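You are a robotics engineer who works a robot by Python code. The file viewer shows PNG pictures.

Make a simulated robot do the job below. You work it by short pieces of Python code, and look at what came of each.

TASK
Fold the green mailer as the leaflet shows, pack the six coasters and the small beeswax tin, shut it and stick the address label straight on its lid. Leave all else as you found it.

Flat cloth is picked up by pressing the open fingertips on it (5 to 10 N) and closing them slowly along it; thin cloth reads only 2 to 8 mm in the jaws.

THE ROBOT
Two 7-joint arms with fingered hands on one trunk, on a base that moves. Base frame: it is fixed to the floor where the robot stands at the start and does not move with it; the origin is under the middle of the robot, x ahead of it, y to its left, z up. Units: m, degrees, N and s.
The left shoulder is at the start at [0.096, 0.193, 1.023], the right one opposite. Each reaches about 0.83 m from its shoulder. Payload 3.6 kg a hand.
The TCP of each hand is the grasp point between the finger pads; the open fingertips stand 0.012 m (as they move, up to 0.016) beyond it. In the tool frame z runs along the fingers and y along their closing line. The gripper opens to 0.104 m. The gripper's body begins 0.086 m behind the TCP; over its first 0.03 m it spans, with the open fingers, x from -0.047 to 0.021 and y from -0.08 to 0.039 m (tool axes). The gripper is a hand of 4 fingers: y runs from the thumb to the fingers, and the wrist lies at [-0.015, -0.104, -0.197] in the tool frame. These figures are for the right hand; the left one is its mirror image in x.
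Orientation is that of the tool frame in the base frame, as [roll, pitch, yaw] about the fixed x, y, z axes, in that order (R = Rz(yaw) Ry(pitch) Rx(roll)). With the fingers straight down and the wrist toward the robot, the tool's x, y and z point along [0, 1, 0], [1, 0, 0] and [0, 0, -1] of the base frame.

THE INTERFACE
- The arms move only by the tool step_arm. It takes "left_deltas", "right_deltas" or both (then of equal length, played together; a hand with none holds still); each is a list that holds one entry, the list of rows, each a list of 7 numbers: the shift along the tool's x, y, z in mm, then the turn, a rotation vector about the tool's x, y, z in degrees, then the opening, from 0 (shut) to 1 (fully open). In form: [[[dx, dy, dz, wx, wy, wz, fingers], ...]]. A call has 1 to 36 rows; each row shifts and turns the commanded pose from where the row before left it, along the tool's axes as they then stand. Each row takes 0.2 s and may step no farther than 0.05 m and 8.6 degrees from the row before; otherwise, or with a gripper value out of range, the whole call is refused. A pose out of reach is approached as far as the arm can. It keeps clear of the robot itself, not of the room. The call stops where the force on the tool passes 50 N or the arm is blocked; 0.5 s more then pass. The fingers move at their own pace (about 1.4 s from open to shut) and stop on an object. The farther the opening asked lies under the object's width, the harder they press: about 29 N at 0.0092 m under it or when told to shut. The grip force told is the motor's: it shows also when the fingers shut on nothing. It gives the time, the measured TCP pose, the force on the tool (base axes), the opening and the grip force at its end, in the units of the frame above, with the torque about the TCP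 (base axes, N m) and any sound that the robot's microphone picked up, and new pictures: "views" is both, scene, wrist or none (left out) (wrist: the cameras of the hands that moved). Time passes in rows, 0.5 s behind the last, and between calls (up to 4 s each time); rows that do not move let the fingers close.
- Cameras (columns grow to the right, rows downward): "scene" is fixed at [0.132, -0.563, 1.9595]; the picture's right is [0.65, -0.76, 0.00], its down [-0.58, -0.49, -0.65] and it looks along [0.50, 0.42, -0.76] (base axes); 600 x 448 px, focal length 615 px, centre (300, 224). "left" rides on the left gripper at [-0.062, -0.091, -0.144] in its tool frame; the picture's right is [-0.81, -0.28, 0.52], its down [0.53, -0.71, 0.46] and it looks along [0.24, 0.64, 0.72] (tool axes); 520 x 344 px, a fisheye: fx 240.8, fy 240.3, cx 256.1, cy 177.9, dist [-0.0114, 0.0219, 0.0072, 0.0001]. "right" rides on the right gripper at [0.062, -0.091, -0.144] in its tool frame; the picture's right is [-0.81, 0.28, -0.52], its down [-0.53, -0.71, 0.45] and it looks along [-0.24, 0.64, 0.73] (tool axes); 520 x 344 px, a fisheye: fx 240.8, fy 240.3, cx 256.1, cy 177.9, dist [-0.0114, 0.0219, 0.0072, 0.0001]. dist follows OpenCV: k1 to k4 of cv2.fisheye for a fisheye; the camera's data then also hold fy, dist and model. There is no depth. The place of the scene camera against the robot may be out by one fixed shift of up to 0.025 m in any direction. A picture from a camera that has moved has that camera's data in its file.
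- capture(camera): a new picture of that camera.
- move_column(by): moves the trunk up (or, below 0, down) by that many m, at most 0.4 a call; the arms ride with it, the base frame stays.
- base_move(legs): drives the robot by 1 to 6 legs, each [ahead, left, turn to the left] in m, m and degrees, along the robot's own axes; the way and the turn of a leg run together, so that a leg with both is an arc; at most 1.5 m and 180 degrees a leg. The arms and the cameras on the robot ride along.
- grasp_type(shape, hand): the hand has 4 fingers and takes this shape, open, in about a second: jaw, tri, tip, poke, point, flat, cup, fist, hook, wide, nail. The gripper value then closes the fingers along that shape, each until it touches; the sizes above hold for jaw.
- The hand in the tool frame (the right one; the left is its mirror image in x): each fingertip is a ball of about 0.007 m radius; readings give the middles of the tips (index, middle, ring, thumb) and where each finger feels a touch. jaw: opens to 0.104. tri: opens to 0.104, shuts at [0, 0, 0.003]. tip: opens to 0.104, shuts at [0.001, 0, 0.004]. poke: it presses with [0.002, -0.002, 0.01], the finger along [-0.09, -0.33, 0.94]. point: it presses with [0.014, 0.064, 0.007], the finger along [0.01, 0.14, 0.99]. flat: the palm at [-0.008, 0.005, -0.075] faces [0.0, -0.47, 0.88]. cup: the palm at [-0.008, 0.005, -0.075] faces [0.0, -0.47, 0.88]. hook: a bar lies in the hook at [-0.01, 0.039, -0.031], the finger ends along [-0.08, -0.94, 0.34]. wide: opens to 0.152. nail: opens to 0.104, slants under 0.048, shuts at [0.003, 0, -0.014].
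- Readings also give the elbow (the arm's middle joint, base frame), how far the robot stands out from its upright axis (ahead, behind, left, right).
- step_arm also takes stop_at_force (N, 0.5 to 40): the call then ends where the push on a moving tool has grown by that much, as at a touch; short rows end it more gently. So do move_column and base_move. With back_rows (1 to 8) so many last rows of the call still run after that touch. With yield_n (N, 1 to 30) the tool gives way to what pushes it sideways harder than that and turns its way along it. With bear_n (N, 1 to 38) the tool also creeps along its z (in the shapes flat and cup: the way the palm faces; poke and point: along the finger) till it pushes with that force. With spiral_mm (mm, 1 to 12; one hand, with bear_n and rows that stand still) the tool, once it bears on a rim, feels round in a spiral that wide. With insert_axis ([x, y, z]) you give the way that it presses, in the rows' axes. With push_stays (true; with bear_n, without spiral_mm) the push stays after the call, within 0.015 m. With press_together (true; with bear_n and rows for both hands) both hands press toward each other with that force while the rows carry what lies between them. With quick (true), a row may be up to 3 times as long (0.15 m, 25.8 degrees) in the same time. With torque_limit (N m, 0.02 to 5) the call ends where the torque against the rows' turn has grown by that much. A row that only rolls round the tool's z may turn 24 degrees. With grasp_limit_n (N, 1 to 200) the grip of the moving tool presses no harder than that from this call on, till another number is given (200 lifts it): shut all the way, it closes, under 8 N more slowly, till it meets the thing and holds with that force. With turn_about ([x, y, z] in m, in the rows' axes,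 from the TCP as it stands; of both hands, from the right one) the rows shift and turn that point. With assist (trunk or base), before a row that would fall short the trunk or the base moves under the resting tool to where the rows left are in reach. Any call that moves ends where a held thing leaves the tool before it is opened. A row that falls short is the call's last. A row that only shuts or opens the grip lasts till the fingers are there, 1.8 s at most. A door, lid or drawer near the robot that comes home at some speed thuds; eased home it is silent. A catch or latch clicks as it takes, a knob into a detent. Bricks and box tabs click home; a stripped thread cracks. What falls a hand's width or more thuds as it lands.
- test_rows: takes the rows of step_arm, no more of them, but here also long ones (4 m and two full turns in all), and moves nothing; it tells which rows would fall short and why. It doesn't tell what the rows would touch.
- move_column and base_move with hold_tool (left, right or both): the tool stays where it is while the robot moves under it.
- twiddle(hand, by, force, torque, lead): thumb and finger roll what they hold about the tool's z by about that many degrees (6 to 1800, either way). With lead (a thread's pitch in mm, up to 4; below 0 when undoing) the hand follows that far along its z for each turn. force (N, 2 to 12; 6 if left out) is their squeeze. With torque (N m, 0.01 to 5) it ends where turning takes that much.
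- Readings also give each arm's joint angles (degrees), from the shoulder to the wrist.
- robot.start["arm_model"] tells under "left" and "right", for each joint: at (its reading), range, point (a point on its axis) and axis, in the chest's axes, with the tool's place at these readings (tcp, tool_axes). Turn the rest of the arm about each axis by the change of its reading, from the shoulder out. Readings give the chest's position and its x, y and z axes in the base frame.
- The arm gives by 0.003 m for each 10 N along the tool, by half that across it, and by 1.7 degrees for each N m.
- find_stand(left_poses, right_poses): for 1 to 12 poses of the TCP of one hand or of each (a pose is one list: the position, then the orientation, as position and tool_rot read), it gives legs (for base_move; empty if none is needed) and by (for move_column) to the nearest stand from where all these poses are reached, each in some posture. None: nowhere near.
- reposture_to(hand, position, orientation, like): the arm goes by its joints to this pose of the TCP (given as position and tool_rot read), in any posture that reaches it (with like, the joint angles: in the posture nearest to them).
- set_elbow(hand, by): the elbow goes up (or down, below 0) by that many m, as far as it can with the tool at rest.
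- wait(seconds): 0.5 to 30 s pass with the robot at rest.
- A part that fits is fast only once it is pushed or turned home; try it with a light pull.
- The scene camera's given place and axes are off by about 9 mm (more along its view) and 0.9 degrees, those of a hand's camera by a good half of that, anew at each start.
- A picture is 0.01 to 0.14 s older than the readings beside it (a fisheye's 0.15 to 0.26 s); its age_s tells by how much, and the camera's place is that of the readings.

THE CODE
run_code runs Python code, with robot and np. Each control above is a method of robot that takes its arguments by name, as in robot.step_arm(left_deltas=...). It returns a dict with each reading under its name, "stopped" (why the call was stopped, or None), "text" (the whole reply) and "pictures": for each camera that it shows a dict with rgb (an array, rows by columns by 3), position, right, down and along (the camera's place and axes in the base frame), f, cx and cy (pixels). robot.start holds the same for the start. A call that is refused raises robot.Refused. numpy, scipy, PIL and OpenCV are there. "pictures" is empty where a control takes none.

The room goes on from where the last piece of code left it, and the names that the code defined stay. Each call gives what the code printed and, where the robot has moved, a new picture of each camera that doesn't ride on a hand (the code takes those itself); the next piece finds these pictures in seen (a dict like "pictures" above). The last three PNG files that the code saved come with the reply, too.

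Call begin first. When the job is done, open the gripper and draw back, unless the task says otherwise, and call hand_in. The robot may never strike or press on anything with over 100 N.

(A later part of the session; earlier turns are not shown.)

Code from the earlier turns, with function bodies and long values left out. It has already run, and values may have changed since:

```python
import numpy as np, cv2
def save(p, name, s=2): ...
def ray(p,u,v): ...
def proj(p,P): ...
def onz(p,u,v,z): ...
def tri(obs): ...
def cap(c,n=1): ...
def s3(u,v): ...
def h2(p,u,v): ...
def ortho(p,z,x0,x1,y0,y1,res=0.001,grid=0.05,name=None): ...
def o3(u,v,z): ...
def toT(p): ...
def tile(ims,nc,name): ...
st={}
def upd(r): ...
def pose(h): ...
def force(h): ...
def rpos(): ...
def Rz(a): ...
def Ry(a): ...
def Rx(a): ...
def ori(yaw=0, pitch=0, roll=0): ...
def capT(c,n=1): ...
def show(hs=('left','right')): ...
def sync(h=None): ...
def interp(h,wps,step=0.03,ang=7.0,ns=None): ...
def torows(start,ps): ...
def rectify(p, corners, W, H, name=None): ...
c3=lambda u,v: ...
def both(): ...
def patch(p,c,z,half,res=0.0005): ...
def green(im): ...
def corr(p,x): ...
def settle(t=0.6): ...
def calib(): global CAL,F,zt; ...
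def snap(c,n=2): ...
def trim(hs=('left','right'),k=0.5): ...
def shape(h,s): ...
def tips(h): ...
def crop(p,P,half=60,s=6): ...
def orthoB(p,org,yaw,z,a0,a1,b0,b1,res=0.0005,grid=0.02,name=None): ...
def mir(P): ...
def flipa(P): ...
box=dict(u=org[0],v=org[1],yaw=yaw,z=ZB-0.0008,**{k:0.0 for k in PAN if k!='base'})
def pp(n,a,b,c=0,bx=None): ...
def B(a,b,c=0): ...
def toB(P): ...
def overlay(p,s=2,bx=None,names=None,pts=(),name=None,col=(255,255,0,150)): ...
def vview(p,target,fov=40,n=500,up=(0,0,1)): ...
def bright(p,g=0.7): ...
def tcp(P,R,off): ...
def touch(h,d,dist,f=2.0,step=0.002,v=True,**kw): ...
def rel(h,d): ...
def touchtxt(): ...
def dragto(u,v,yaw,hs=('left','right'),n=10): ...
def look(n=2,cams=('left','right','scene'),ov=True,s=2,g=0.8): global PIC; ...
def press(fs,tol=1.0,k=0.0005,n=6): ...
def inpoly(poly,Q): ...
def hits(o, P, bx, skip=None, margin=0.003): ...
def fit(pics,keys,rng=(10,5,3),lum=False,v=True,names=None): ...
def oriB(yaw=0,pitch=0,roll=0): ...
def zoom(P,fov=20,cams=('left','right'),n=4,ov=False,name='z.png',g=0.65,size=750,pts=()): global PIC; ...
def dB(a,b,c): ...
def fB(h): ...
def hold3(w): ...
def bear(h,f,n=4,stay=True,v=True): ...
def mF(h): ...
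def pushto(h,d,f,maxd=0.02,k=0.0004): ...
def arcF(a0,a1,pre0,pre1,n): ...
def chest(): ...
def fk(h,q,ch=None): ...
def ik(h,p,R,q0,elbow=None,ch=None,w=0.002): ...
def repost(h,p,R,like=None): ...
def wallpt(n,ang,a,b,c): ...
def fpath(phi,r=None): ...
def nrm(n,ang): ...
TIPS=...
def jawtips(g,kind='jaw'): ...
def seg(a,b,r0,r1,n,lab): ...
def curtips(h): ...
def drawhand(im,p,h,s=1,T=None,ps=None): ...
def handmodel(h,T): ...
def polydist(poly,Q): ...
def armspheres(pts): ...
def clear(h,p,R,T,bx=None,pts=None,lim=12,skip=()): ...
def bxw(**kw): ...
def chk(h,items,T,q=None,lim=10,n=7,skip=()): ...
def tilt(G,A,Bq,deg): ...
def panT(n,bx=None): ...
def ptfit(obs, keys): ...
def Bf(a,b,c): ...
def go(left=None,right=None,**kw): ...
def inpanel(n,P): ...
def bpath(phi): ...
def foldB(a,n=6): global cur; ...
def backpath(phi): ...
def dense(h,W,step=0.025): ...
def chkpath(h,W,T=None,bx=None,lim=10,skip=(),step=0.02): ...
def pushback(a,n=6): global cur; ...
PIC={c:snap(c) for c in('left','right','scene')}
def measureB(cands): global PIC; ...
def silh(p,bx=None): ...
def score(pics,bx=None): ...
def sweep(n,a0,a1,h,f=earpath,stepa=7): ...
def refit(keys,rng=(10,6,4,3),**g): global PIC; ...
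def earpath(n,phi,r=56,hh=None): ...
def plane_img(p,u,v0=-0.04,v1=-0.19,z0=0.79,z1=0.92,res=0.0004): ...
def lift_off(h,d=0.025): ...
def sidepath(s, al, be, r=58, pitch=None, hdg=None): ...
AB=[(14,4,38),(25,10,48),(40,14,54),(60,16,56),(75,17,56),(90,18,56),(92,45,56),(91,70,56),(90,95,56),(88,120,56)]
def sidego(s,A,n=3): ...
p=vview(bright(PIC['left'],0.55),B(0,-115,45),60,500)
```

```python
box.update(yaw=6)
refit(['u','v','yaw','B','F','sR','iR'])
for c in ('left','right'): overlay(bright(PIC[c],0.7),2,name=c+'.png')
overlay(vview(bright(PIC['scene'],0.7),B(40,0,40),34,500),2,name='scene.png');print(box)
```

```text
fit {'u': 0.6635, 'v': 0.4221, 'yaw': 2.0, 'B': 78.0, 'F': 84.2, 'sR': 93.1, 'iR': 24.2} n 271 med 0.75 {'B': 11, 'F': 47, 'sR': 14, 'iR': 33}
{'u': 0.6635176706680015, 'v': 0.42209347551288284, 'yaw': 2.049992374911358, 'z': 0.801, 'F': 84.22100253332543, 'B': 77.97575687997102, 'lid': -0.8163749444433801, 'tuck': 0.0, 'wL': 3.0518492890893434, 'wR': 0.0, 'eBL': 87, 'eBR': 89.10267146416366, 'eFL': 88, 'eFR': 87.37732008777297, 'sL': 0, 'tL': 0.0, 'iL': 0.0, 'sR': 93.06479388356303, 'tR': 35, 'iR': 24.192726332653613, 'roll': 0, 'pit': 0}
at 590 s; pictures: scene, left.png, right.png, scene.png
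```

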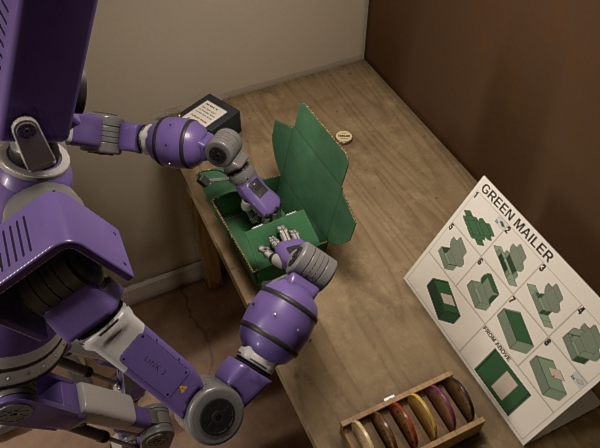

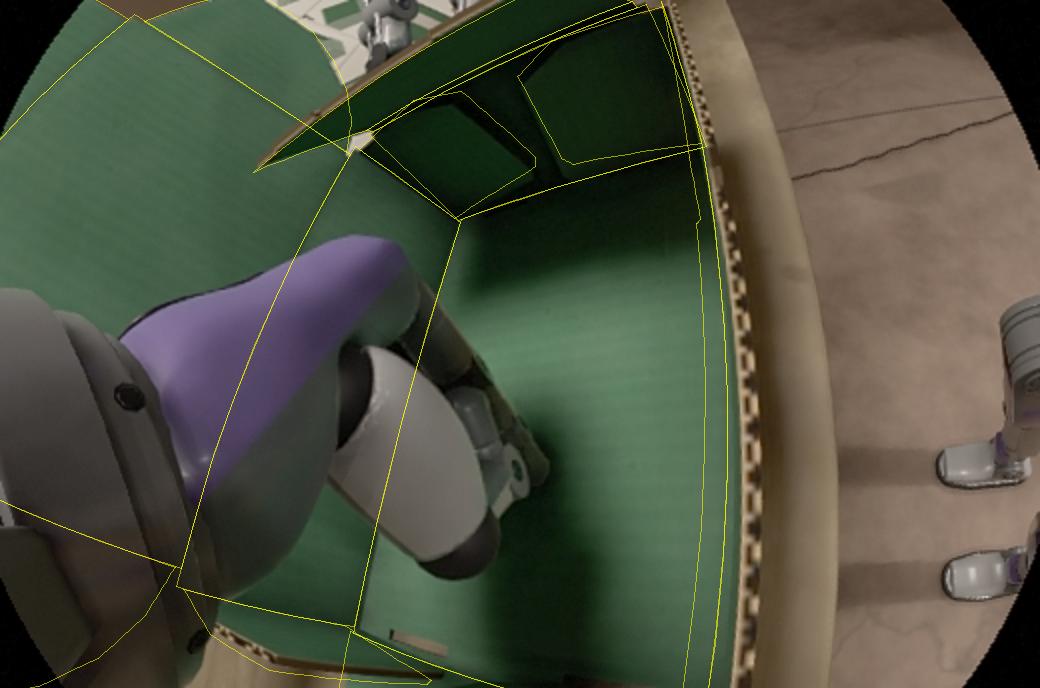

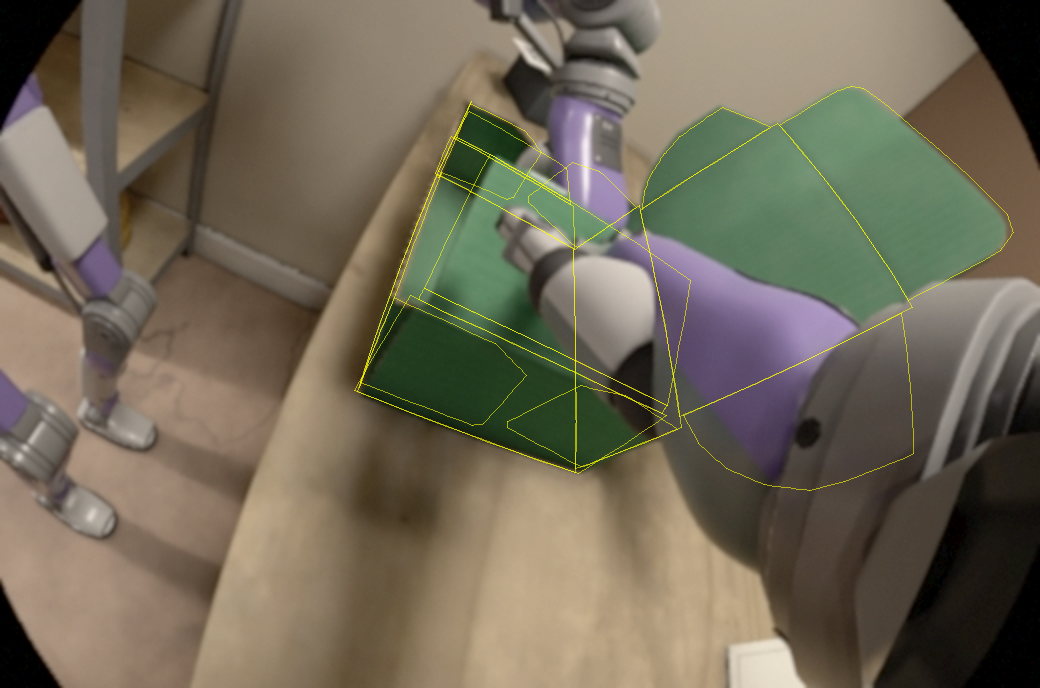

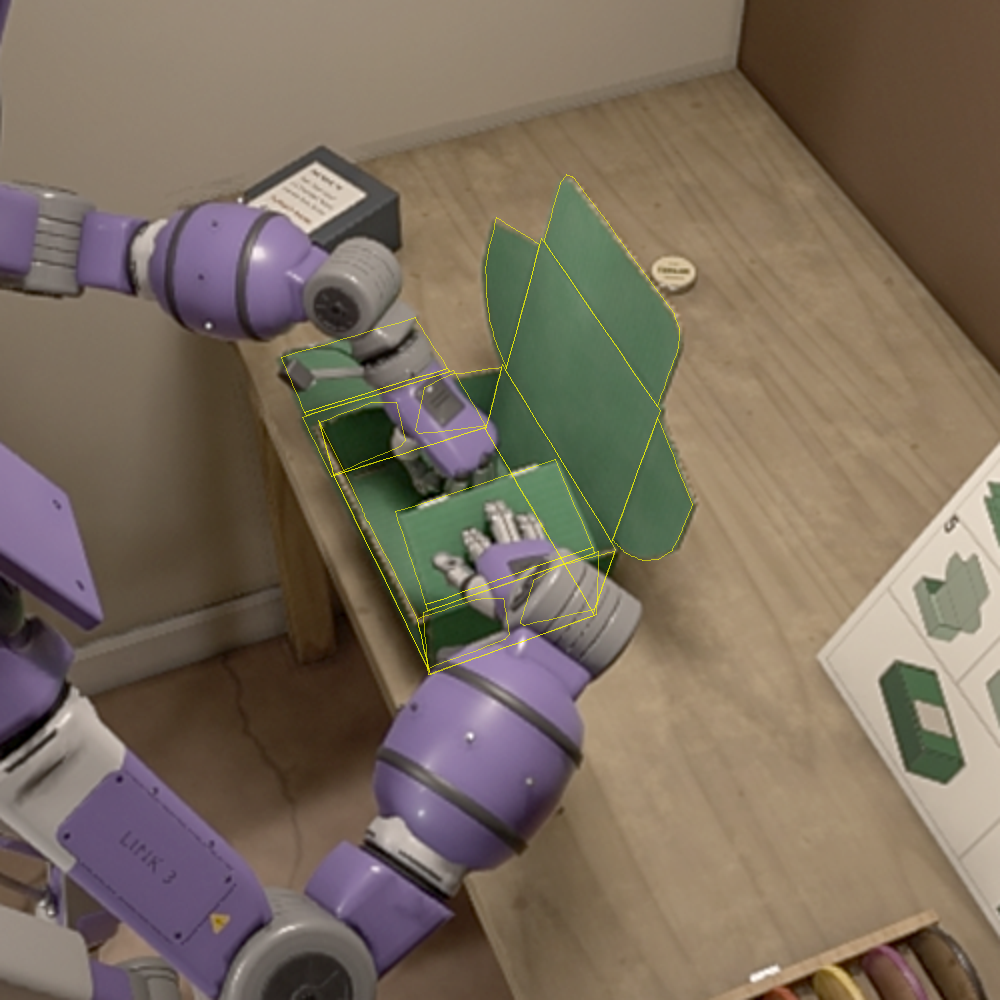

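```python
bear('left',18)
sidego(-1,[(92,62,56),(90,80,56),(90,95,56)],n=2)
box.update(sR=90,tR=45,iR=40)
refit(['u','v','yaw','B','F','sR','iR'])
for c in ('right',): overlay(bright(PIC[c],0.7),2,name=c+'.png')
p=vview(bright(PIC['left'],0.55),B(0,-115,45),60,500);overlay(p,2,name='left.png');
overlay(vview(bright(PIC['scene'],0.7),B(40,0,40),34,500),2,names=[],name='scene.png');print(box)
```

```text
bear left [ 2.9 -6.4 17.5] None [ 0.1 37.3 10. ]
(90, 95, 56) [ 0.2 -1.6  2.8] ['left_touch: [[-0.0072, -0.0062, 0.0067], -, -, -]', 'right_touch: [-, [-0.0101, 0.1055, -0.0152], -, -]']
fit {'u': 0.6658, 'v': 0.4203, 'yaw': 2.1, 'B': 79.8, 'F': 82.5, 'sR': 93.0, 'iR': 43.0} n 249 med 0.5 {'B': 8, 'F': 44, 'sR': 13, 'iR': 38}
{'u': 0.6657791259403685, 'v': 0.42029773307214424, 'yaw': 2.145158768723171, 'z': 0.801, 'F': 82.51072031695654, 'B': 79.79679696884445, 'lid': -0.8163749444433801, 'tuck': 0.0, 'wL': 3.0518492890893434, 'wR': 0.0, 'eBL': 87, 'eBR': 89.10267146416366, 'eFL': 88, 'eFR': 87.37732008777297, 'sL': 0, 'tL': 0.0, 'iL': 0.0, 'sR': 93.04735608952016, 'tR': 45, 'iR': 43.01185377903751, 'roll': 0, 'pit': 0}
at 594 s; pictures: scene, right.png, left.png, scene.png
```

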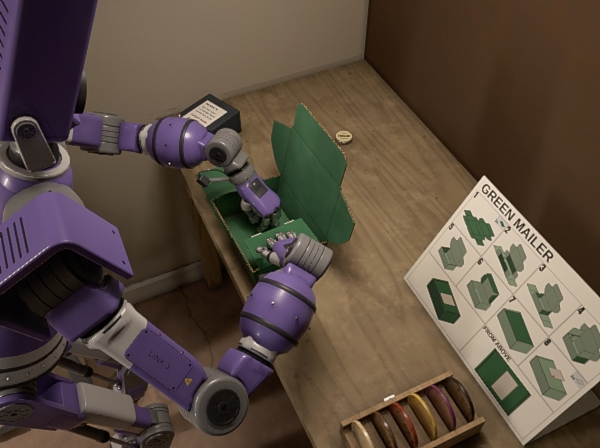

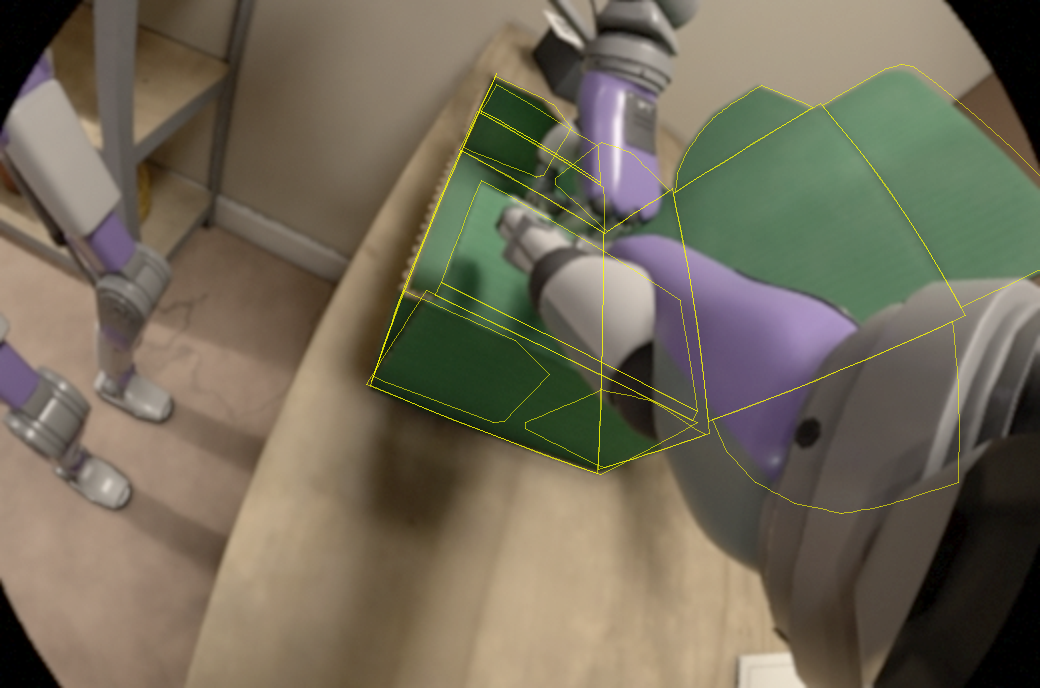

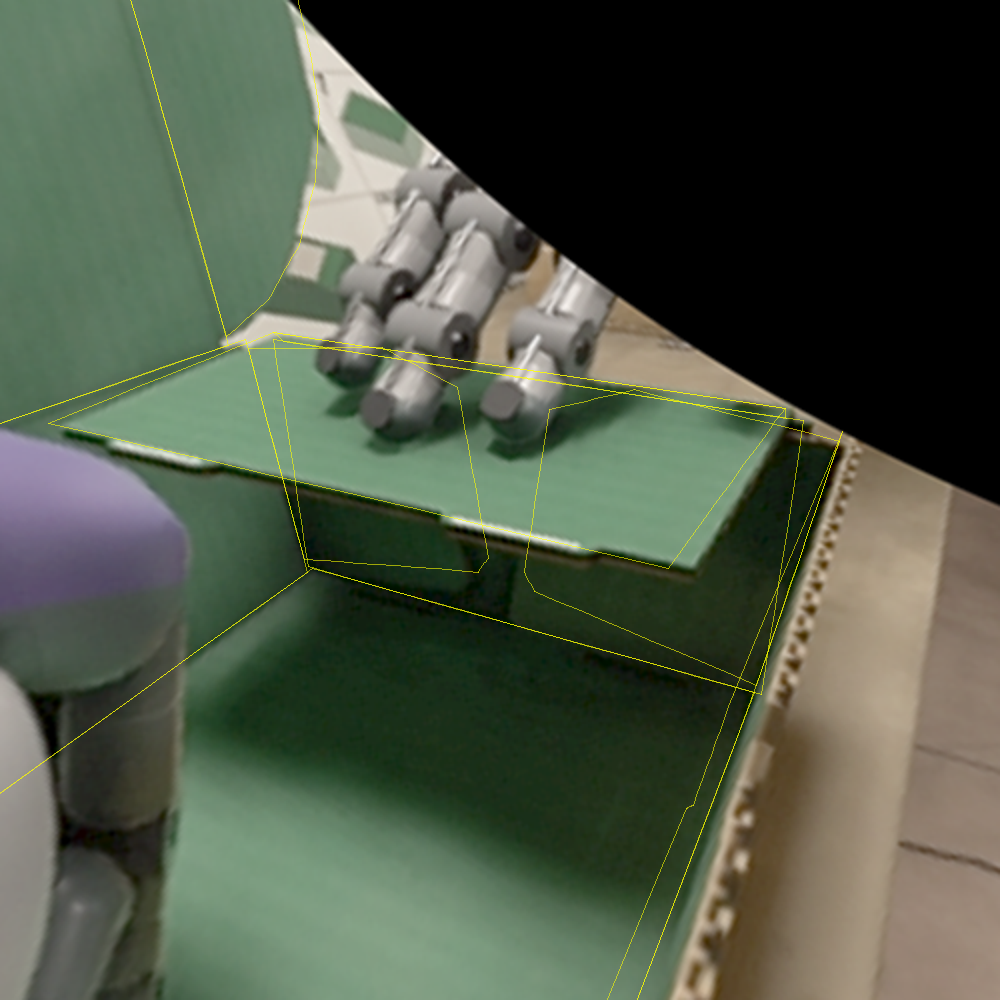

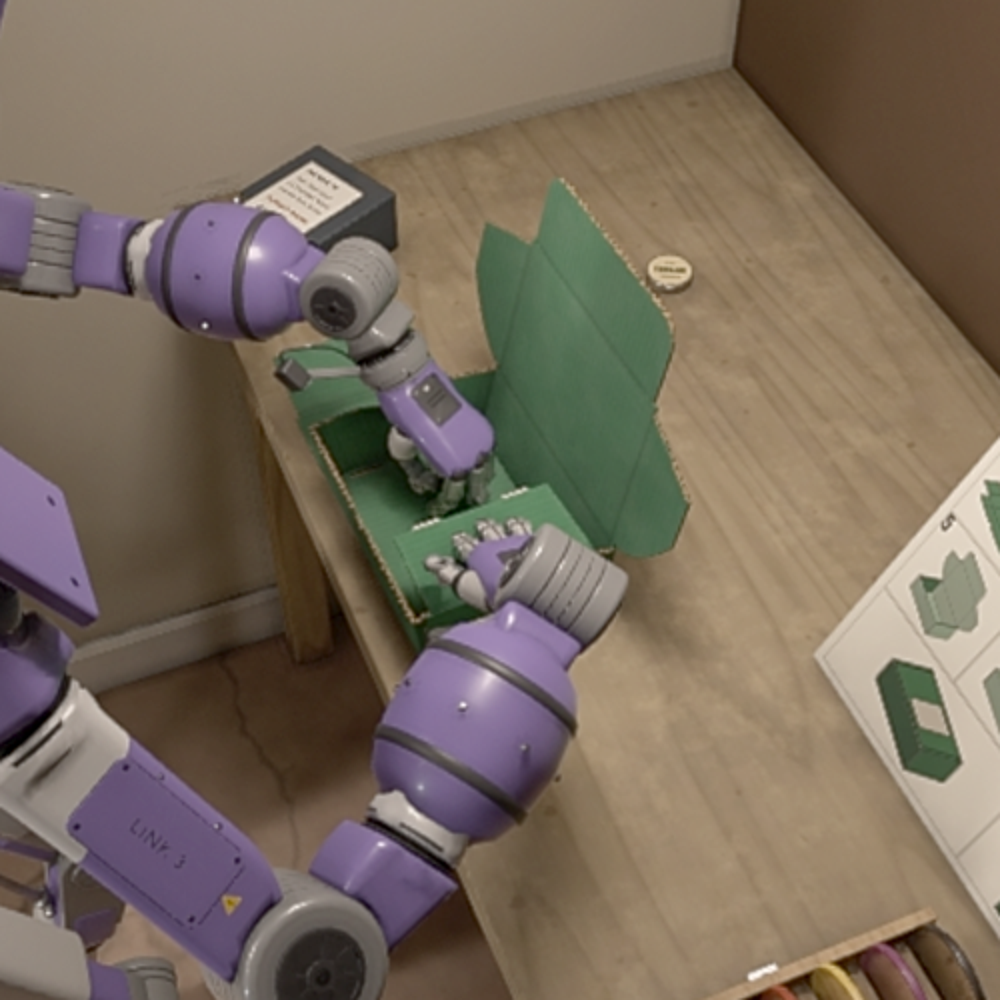

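```python
sidego(-1,[(90,95,56),(90,108,56),(89,120,56)],n=2)
box.update(sR=91,tR=58,iR=56)
refit(['u','v','yaw','B','F','sR','iR'])
for c in ('right',): overlay(bright(PIC[c],0.7),2,name=c+'.png')
p=vview(bright(PIC['left'],0.55),B(0,-115,45),60,500);overlay(p,2,name='left.png');
overlay(vview(bright(PIC['scene'],0.7),B(40,0,40),34,500),2,names=[],name='scene.png');print(box)
```

```text
(89, 120, 56) [-0.8  0.3  7. ] ['left_touch: [[-0.0064, -0.0065, 0.007], -, -, -]', 'right_touch: [-, [-0.0105, 0.1043, -0.0127], [-0.0321, 0.0947, -0.0176], -]']
fit {'u': 0.662, 'v': 0.4205, 'yaw': 2.4, 'B': 78.8, 'F': 84.8, 'sR': 89.6, 'iR': 54.1} n 242 med 0.54 {'B': 7, 'F': 51, 'sR': 16, 'iR': 24}
{'u': 0.6620243754105029, 'v': 0.42052315128090983, 'yaw': 2.3864322267201143, 'z': 0.801, 'F': 84.81272083870023, 'B': 78.79275625092679, 'lid': -0.8163749444433801, 'tuck': 0.0, 'wL': 3.0518492890893434, 'wR': 0.0, 'eBL': 87, 'eBR': 89.10267146416366, 'eFL': 88, 'eFR': 87.37732008777297, 'sL': 0, 'tL': 0.0, 'iL': 0.0, 'sR': 89.60724101125567, 'tR': 58, 'iR': 54.07943642008939, 'roll': 0, 'pit': 0}
at 597 s; pictures: scene, right.png, left.png, scene.png
```

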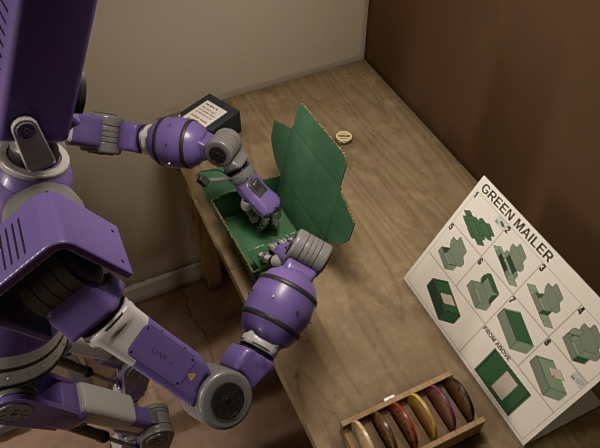

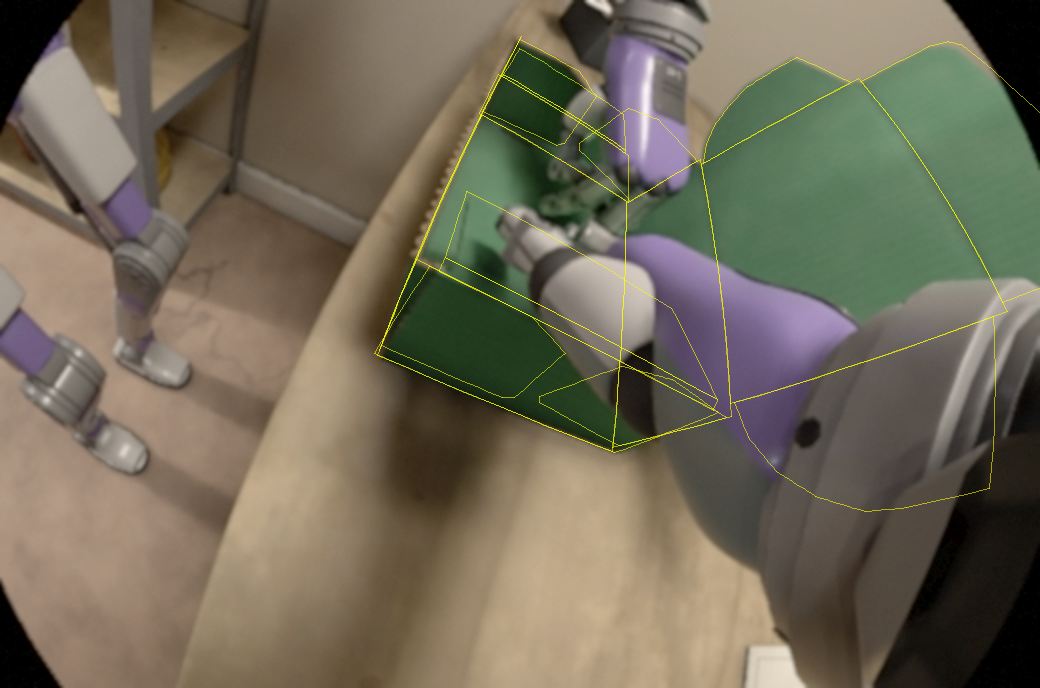

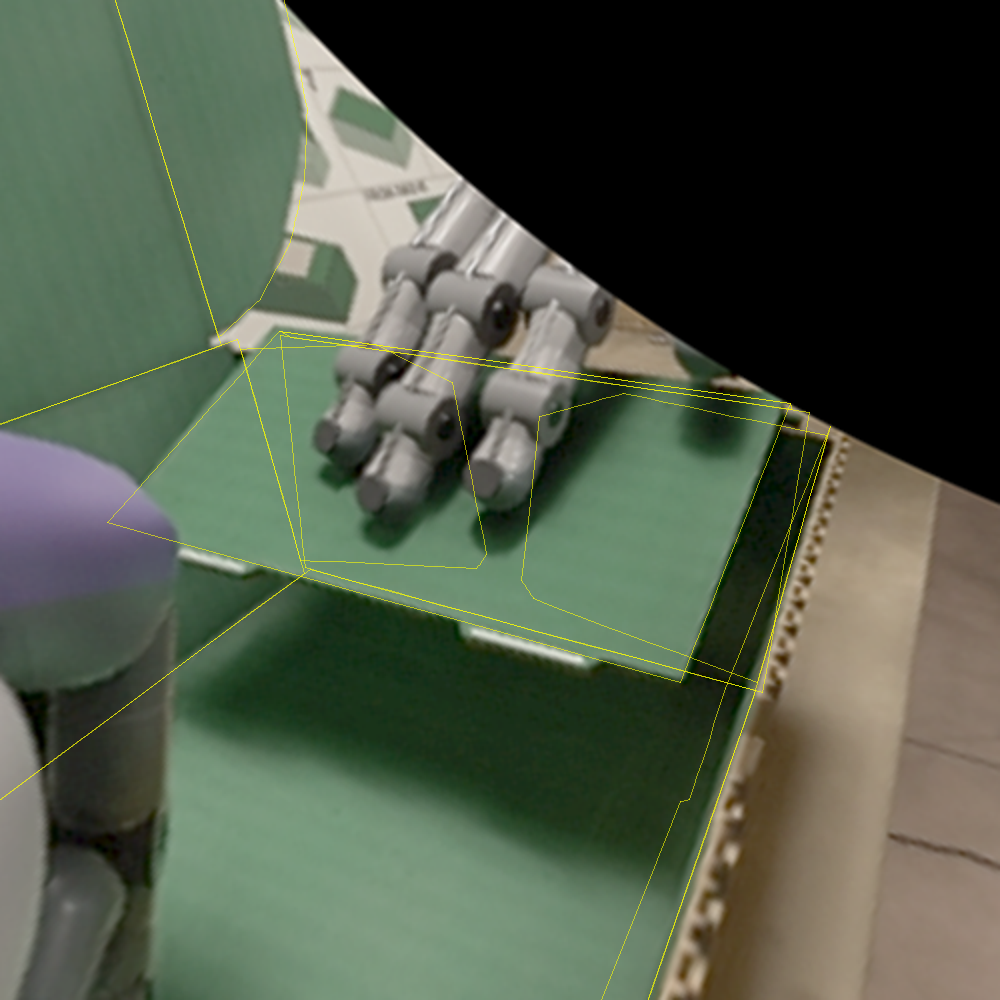

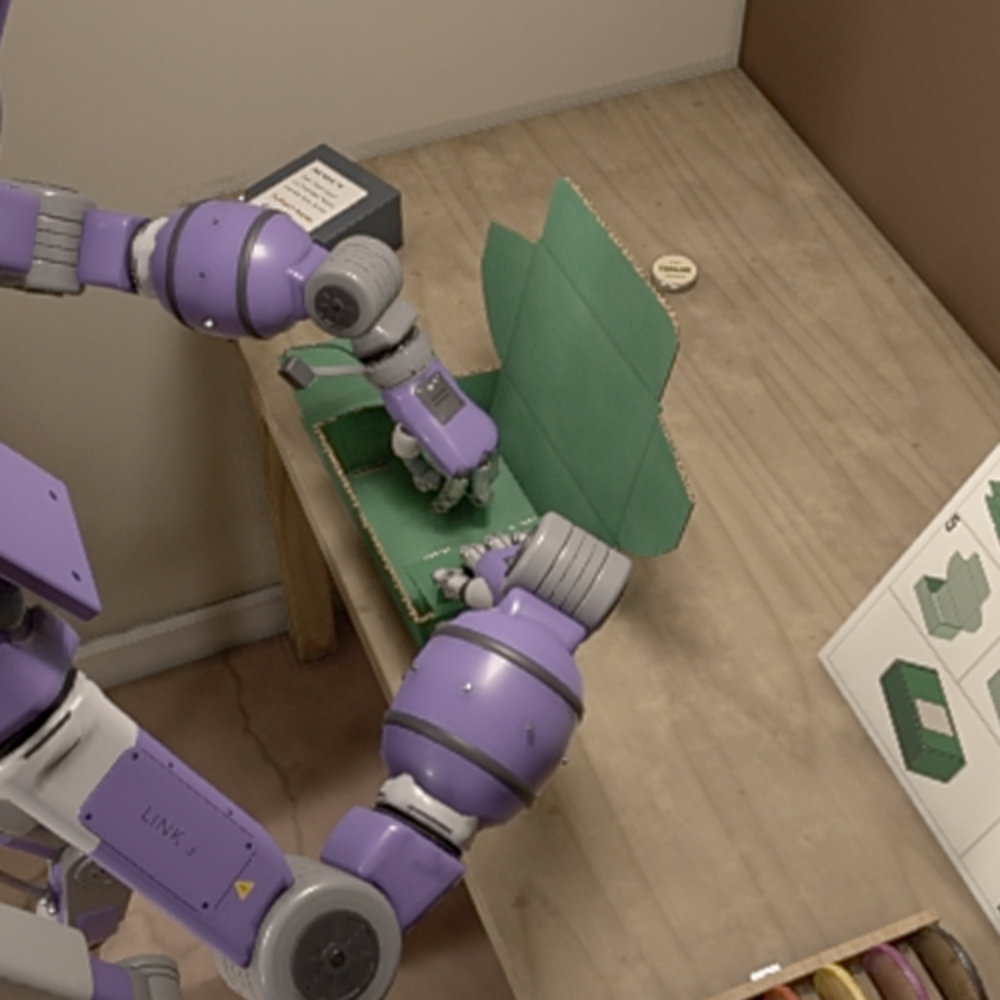

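```python
p,R=pose('right')
go(right=[(p+dB(0,-5,30),None),(p+dB(0,-40,70),None),(p+dB(0,-80,90),None)],step=0.012)
box.update(sR=85,tR=35,iR=35)
look()
```

```text
right p [0.6449 0.1741 0.9505] z [-0.02 -0.11 -0.99] y [ 0.13  0.98 -0.11] F [0.3 0.9 0.3] w 0.096 gf 0.0 elb [ 0.42 -0.03  1.05] q [ 58  43 -25 106  79 -95 -43]
at 600 s; pictures: scene, left.png, right.png, scene.png
```

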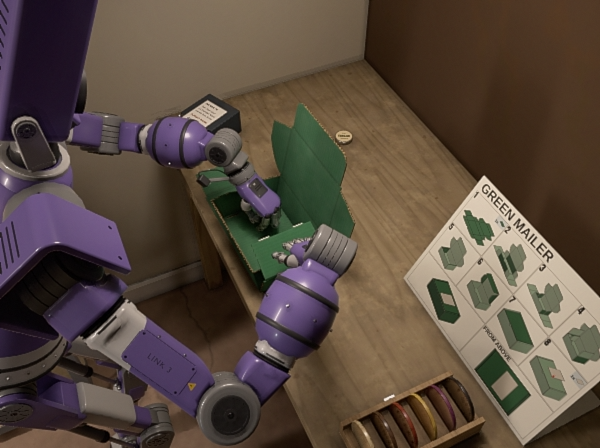

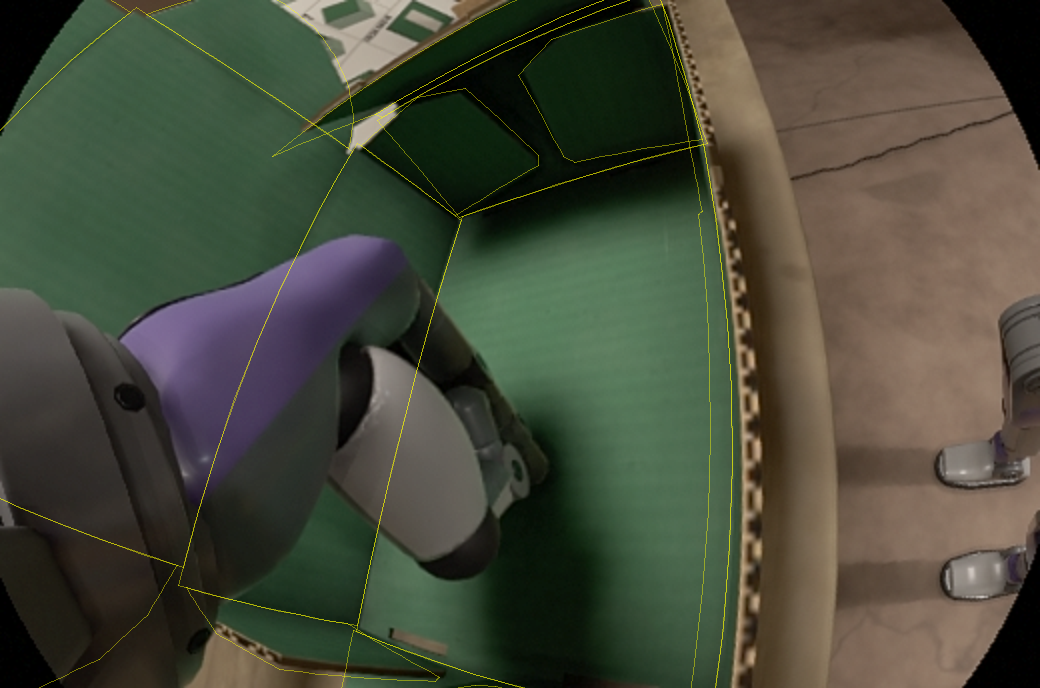

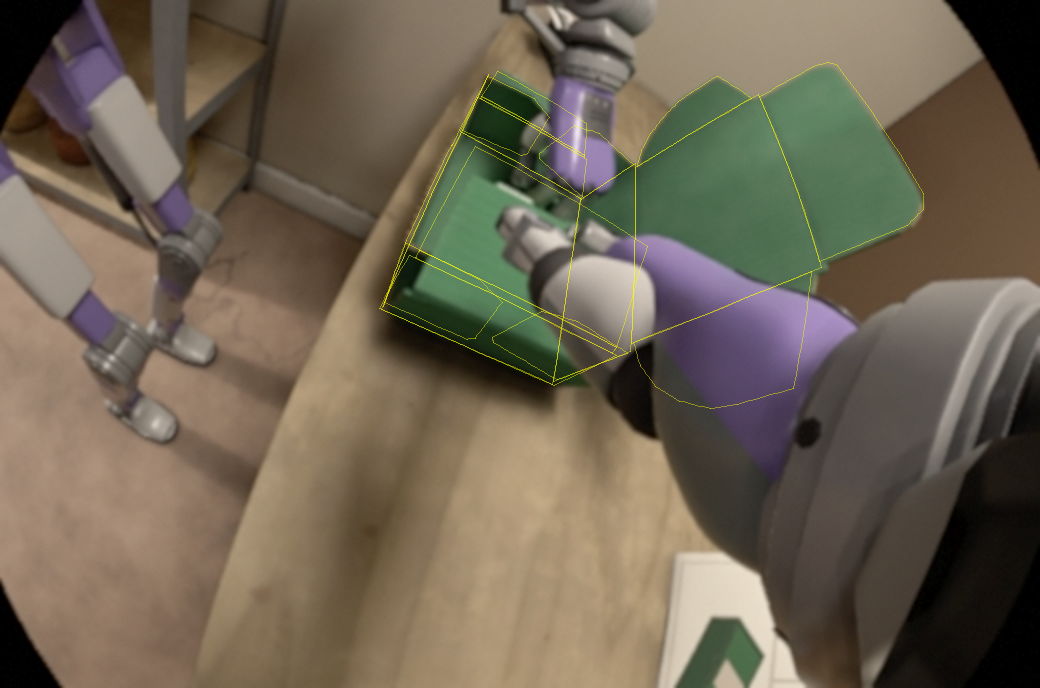

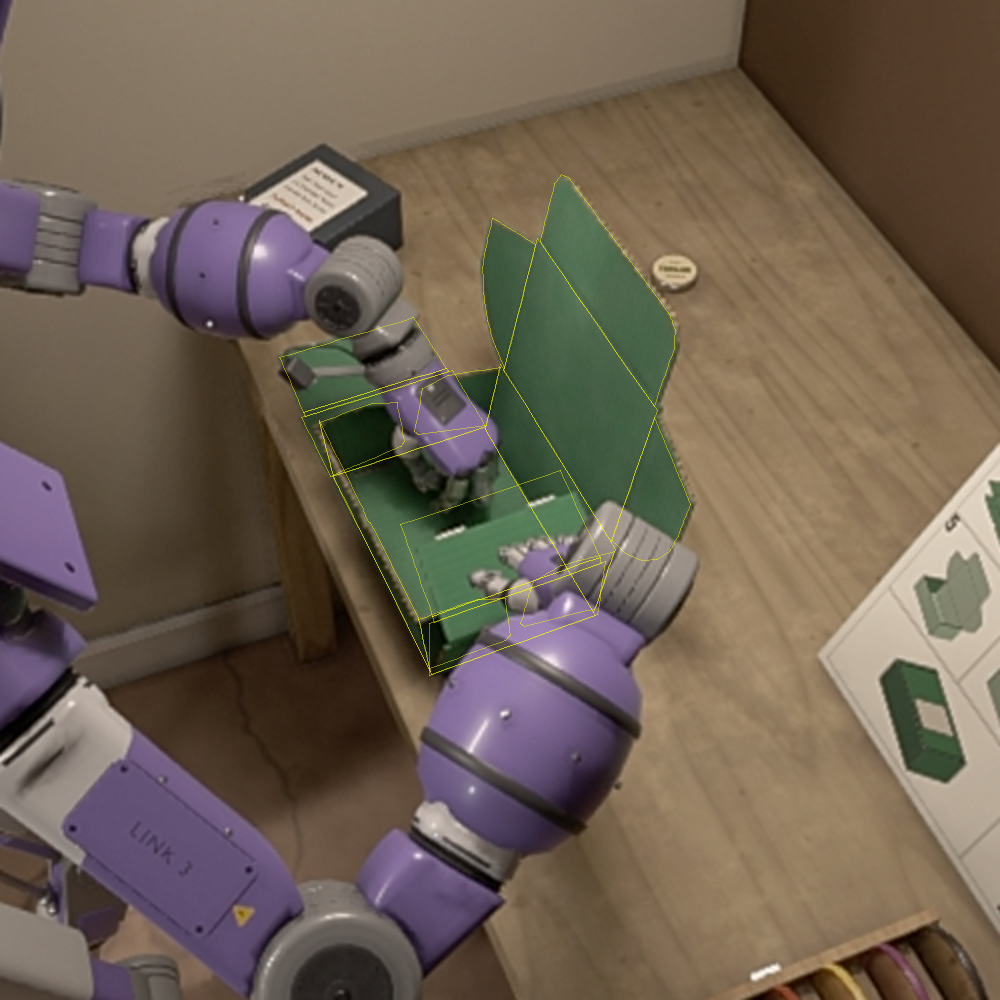

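```python
refit(['sR','iR'],sR=67,tR=44,iR=44)
refit(['u','v','yaw','B','F','sR','iR','tR'],rng=(5,4,3))
for c in ('right',): overlay(bright(PIC[c],0.7),2,name=c+'.png')
p=vview(bright(PIC['left'],0.55),B(0,-115,45),60,500);overlay(p,2,name='left.png');
print(box)
for b in (120.5,202.5,208,287.5):
    n='sR' if b<203 else 'iR'
    print(b,toB(pp(n,0,-b)).round(1))
print(TIPS)
```

```text
fit {'sR': 71.1, 'iR': 40.7} n 282 med 0.62 {'sR': 19, 'iR': 29}
fit {'u': 0.6609, 'v': 0.4185, 'yaw': 2.5, 'B': 78.5, 'F': 86.6, 'sR': 72.0, 'iR': 23.7, 'tR': 59.7} n 296 med 0.48 {'B': 7, 'F': 54, 'sR': 20, 'iR': 30, 'tR': 10}
{'u': 0.6609340116046877, 'v': 0.418526282382436, 'yaw': 2.5010100525551158, 'z': 0.801, 'F': 86.61801765409204, 'B': 78.49005886798551, 'lid': -0.8163749444433801, 'tuck': 0.0, 'wL': 3.0518492890893434, 'wR': 0.0, 'eBL': 87, 'eBR': 89.10267146416366, 'eFL': 88, 'eFR': 87.37732008777297, 'sL': 0, 'tL': 0.0, 'iL': 0.0, 'sR': 72.00543248466603, 'tR': 59.65556737317511, 'iR': 23.728704396396346, 'roll': 0, 'pit': 0}
120.5 [  -0.  -120.5    0. ]
202.5 [  -0.  -145.8   78. ]
208 [   0.  -142.2   82.1]
287.5 [ -0.  -69.9 115.2]
{'poke': [[2.7, 0.8, 3.1], [-8.6, -3.5, -46.8], [-24.7, -6.9, -55], [5.2, -3.2, -40.8]], 'point': [[12.6, 58.9, 3.3], [-9.5, -6.6, -57.1], [-25.5, -10.1, -62.9], [17.1, 31.6, -26.5]], 'flat': [[12.4, 96, -23.9], [-11.7, 106.2, -19.2], [-31.7, 97.3, -24.5], [39.9, 55.9, -47.3]], 'hook': [[8.1, 33.4, -16.9], [-10.9, 36.9, -9.8], [-27.5, 32.3, -14.6], [50.2, 48.4, -41.3]], 'nail50': [[0.5, 32, -9.1], [-8.8, -3.9, -47.7], [-24.8, -7.1, -56.2], [0.2, -32, -10.7]]}
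at 602 s; pictures: scene, right.png, left.png
```

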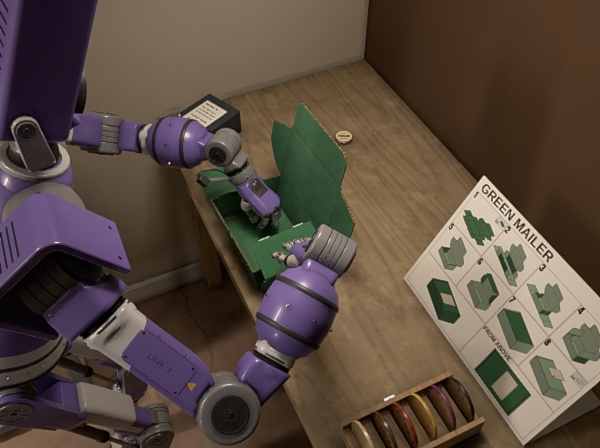

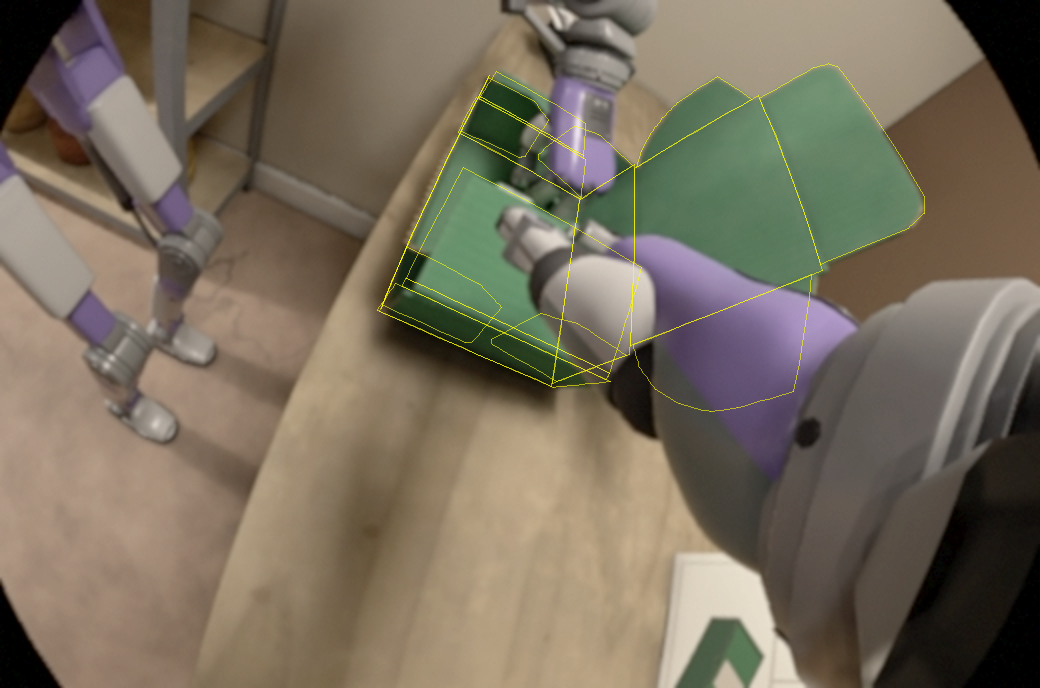

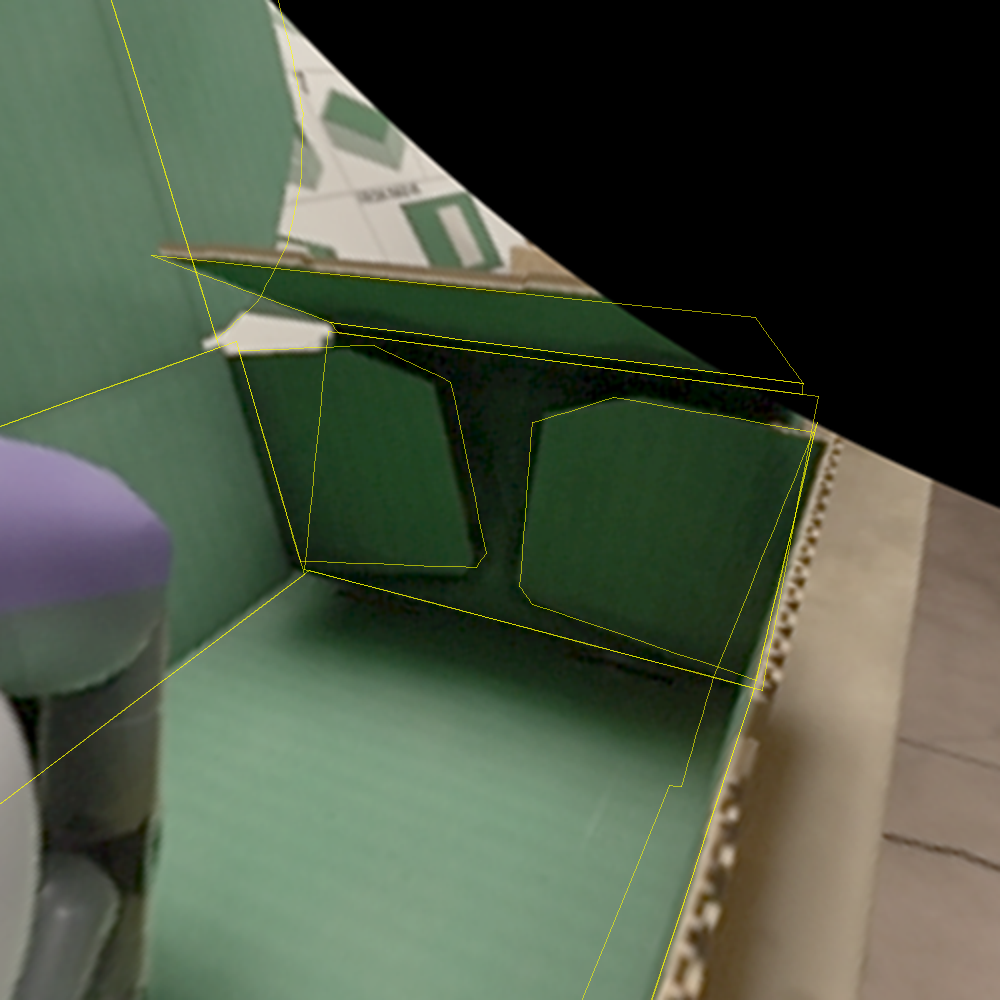

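```python
def pinchpose(s,th,fi,a=-6,hdg=90):
    # th, fi: (s,h) of thumb-tip centre and finger-tip centre; s=+1 left, -1 right
    th=np.array(th,float);fi=np.array(fi,float);d=fi-th;L=np.hypot(*d);pit=np.degrees(np.arctan2(d[1],d[0]))
    R=oriB(-s*hdg,pit);m=(th+fi)/2
    P=B(a,s*(120.5-m[0]),m[1])
    return P-R@np.array([0,0,0.003]),R,float(np.clip((L-15)/104,0,1))
PN=[((-48,95),(24,126),(72,83)),((-38,78),(30,111),(74,85)),((-22,68),(46,100),(84,88)),((-9,60),(60,90),(90,90)),((-9,53),(58,68),(90,113)),((-9,45),(50,49),(90,135)),((-9,37),(37,36),(90,153)),((-9,30),(23,29),(90,170)),((-9,28),(13,27),(90,180))]
q=None
for th,fi,(al,be) in PN:
    p,R,g=pinchpose(-1,th,fi)
    q=chk('right',[(f'{al},{be} g{g:.2f}',p,R,bxw(sR=al,tR=be/2,iR=be/2))],jawtips(g),q=q,lim=6)
```

```text
72,83 g0.61 ikerr 0 [ 51  28 -20  91  92 -85 -66] elb [0.41 0.03 0.99] 
74,85 g0.58 ikerr 0 [ 49  26 -20  88  92 -84 -70] elb [0.41 0.04 0.98] iR/middletip:-2 iR/indextip:-1 iR/ringtip:2
84,88 g0.58 ikerr 0 [ 49  24 -22  88  90 -82 -70] elb [0.41 0.05 0.98] iR/middletip:-3 iR/indextip:-2 iR/ringtip:2 iR/index:6 iR/middle:6
90,90 g0.58 ikerr 0 [ 49  23 -24  88  87 -81 -69] elb [0.41 0.06 0.98] iR/indextip:-5 iR/middletip:-5 iR/ringtip:-1 eFR/thumbtip:1 sR/thumbtip:1 eFR/thumb:3 iR/index:3
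90,113 g0.52 ikerr 0 [ 52  23 -29  90  78 -82 -62] elb [0.42 0.06 0.98] iR/indextip:-4 iR/middletip:-4 iR/ringtip:0 eFR/thumb:1 eFR/thumbtip:1 sR/thumb:1 sR/thumbtip:1
90,135 g0.42 ikerr 0 [ 54  23 -34  91  71 -83 -57] elb [0.43 0.06 0.99] iR/indextip:-2 iR/middletip:-2 eFR/thumb:-1 eFR/thumbtip:0 sR/thumb:0 iR/ringtip:1 sR/thumbtip:1
90,153 g0.30 ikerr 0 [ 55  23 -36  91  67 -85 -55] elb [0.44 0.07 0.99] iR/indextip:-2 iR/middletip:-2 eFR/thumb:0 eFR/thumbtip:0 iR/ringtip:0 sR/thumb:0 sR/thumbtip:1
90,170 g0.16 ikerr 0 [ 55  23 -36  90  67 -84 -56] elb [0.43 0.06 0.99] iR/indextip:-1 iR/middletip:-1 eFR/thumbtip:0 eFR/thumb:1 iR/ringtip:1 sR/thumbtip:1 sR/thumb:2
90,180 g0.07 ikerr 0 [ 55  24 -36  90  66 -84 -56] elb [0.43 0.06 0.99] iR/indextip:-1 iR/middletip:-1 eFR/thumbtip:0 iR/ringtip:0 sR/thumbtip:1 eBR/middletip:2 eFR/thumb:2
at 602 s; pictures: none, as the robot has not moved
```

```python
shape('right','jaw')
p,R,g=pinchpose(-1,*PN[0][:2])
go(right=[(p+dB(0,-25,25),R,g,6),(p,R,g)],step=0.02)
def pn(s,idx,n=4,**kw):
    h='left' if s>0 else 'right'
    W=[pinchpose(s,*PN[i][:2])+(n,) for i in idx]
    r=go(**{h:W+[(None,None,None,3)]},step=0.008,v=False,**kw)
    print(PN[idx[-1]][2],mF(h).round(1),'w',st[h+'_opening'] if h+'_opening' in st else '',touchtxt(),r['stopped'])
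print([k for k in st.keys()])
pn(-1,[1,2,3])
box.update(sR=90,tR=50,iR=42)
look()
```

```text
right p [0.6617 0.2851 0.9138] z [-0.01  0.39 -0.92] y [-0.04  0.92  0.39] F [-0.   0.8 -0.5] w 0.0663 gf 0.1 elb [0.42 0.03 0.99] q [ 51  28 -22  90  92 -84 -66]
['stopped', 'text', 'time', 'left_position', 'left_tool_rot', 'left_wrist_force', 'left_ft_torque', 'left_gripper_width', 'left_finger_force', 'left_shape', 'left_fingertips', 'left_joint angles', 'left_elbow', 'right_position', 'right_tool_rot', 'right_wrist_force', 'right_ft_torque', 'right_gripper_width', 'right_finger_force', 'right_shape', 'right_fingertips', 'right_joint angles', 'right_elbow', 'trunk travel left (down, up)', 'robot x, y, heading', 'stands out', 'chest position', 'chest axes', "left joints allow a turn about the tool's z of", "right joints allow a turn about the tool's z of", 'left_mean force', 'right_mean force', 'left_touch', 'stopped in row 9 (left hand)', 'stopped in row 10 (right hand)', 'right_touch', 'stopped in row 8 (left hand)', 'stopped in row 7 (right hand)', 'stopped in row 15 (left hand)', 'stopped in row 14 (right hand)', 'stopped in row 17 (right hand)', 'left_still pressing with', 'stopped in row 5 (right hand)', 'stopped in row 9 (right hand)', 'stopped in row 6 (right hand)', 'stopped in row 12 (left hand)', 'stopped in row 11 (right hand)', 'stopped in row 8 (right hand)', 'right hand out of reach, approached as far as the arm can', 'right_still pressing with']
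(90, 90) [0.3 0.  0.4] w  ['left_touch: [[-0.0065, -0.0069, 0.0072], -, -, -]', 'right_touch: [-, [-0.0133, 0.0366, 0.0121], -, -]'] None
at 610 s; pictures: scene, left.png, right.png, scene.png
```

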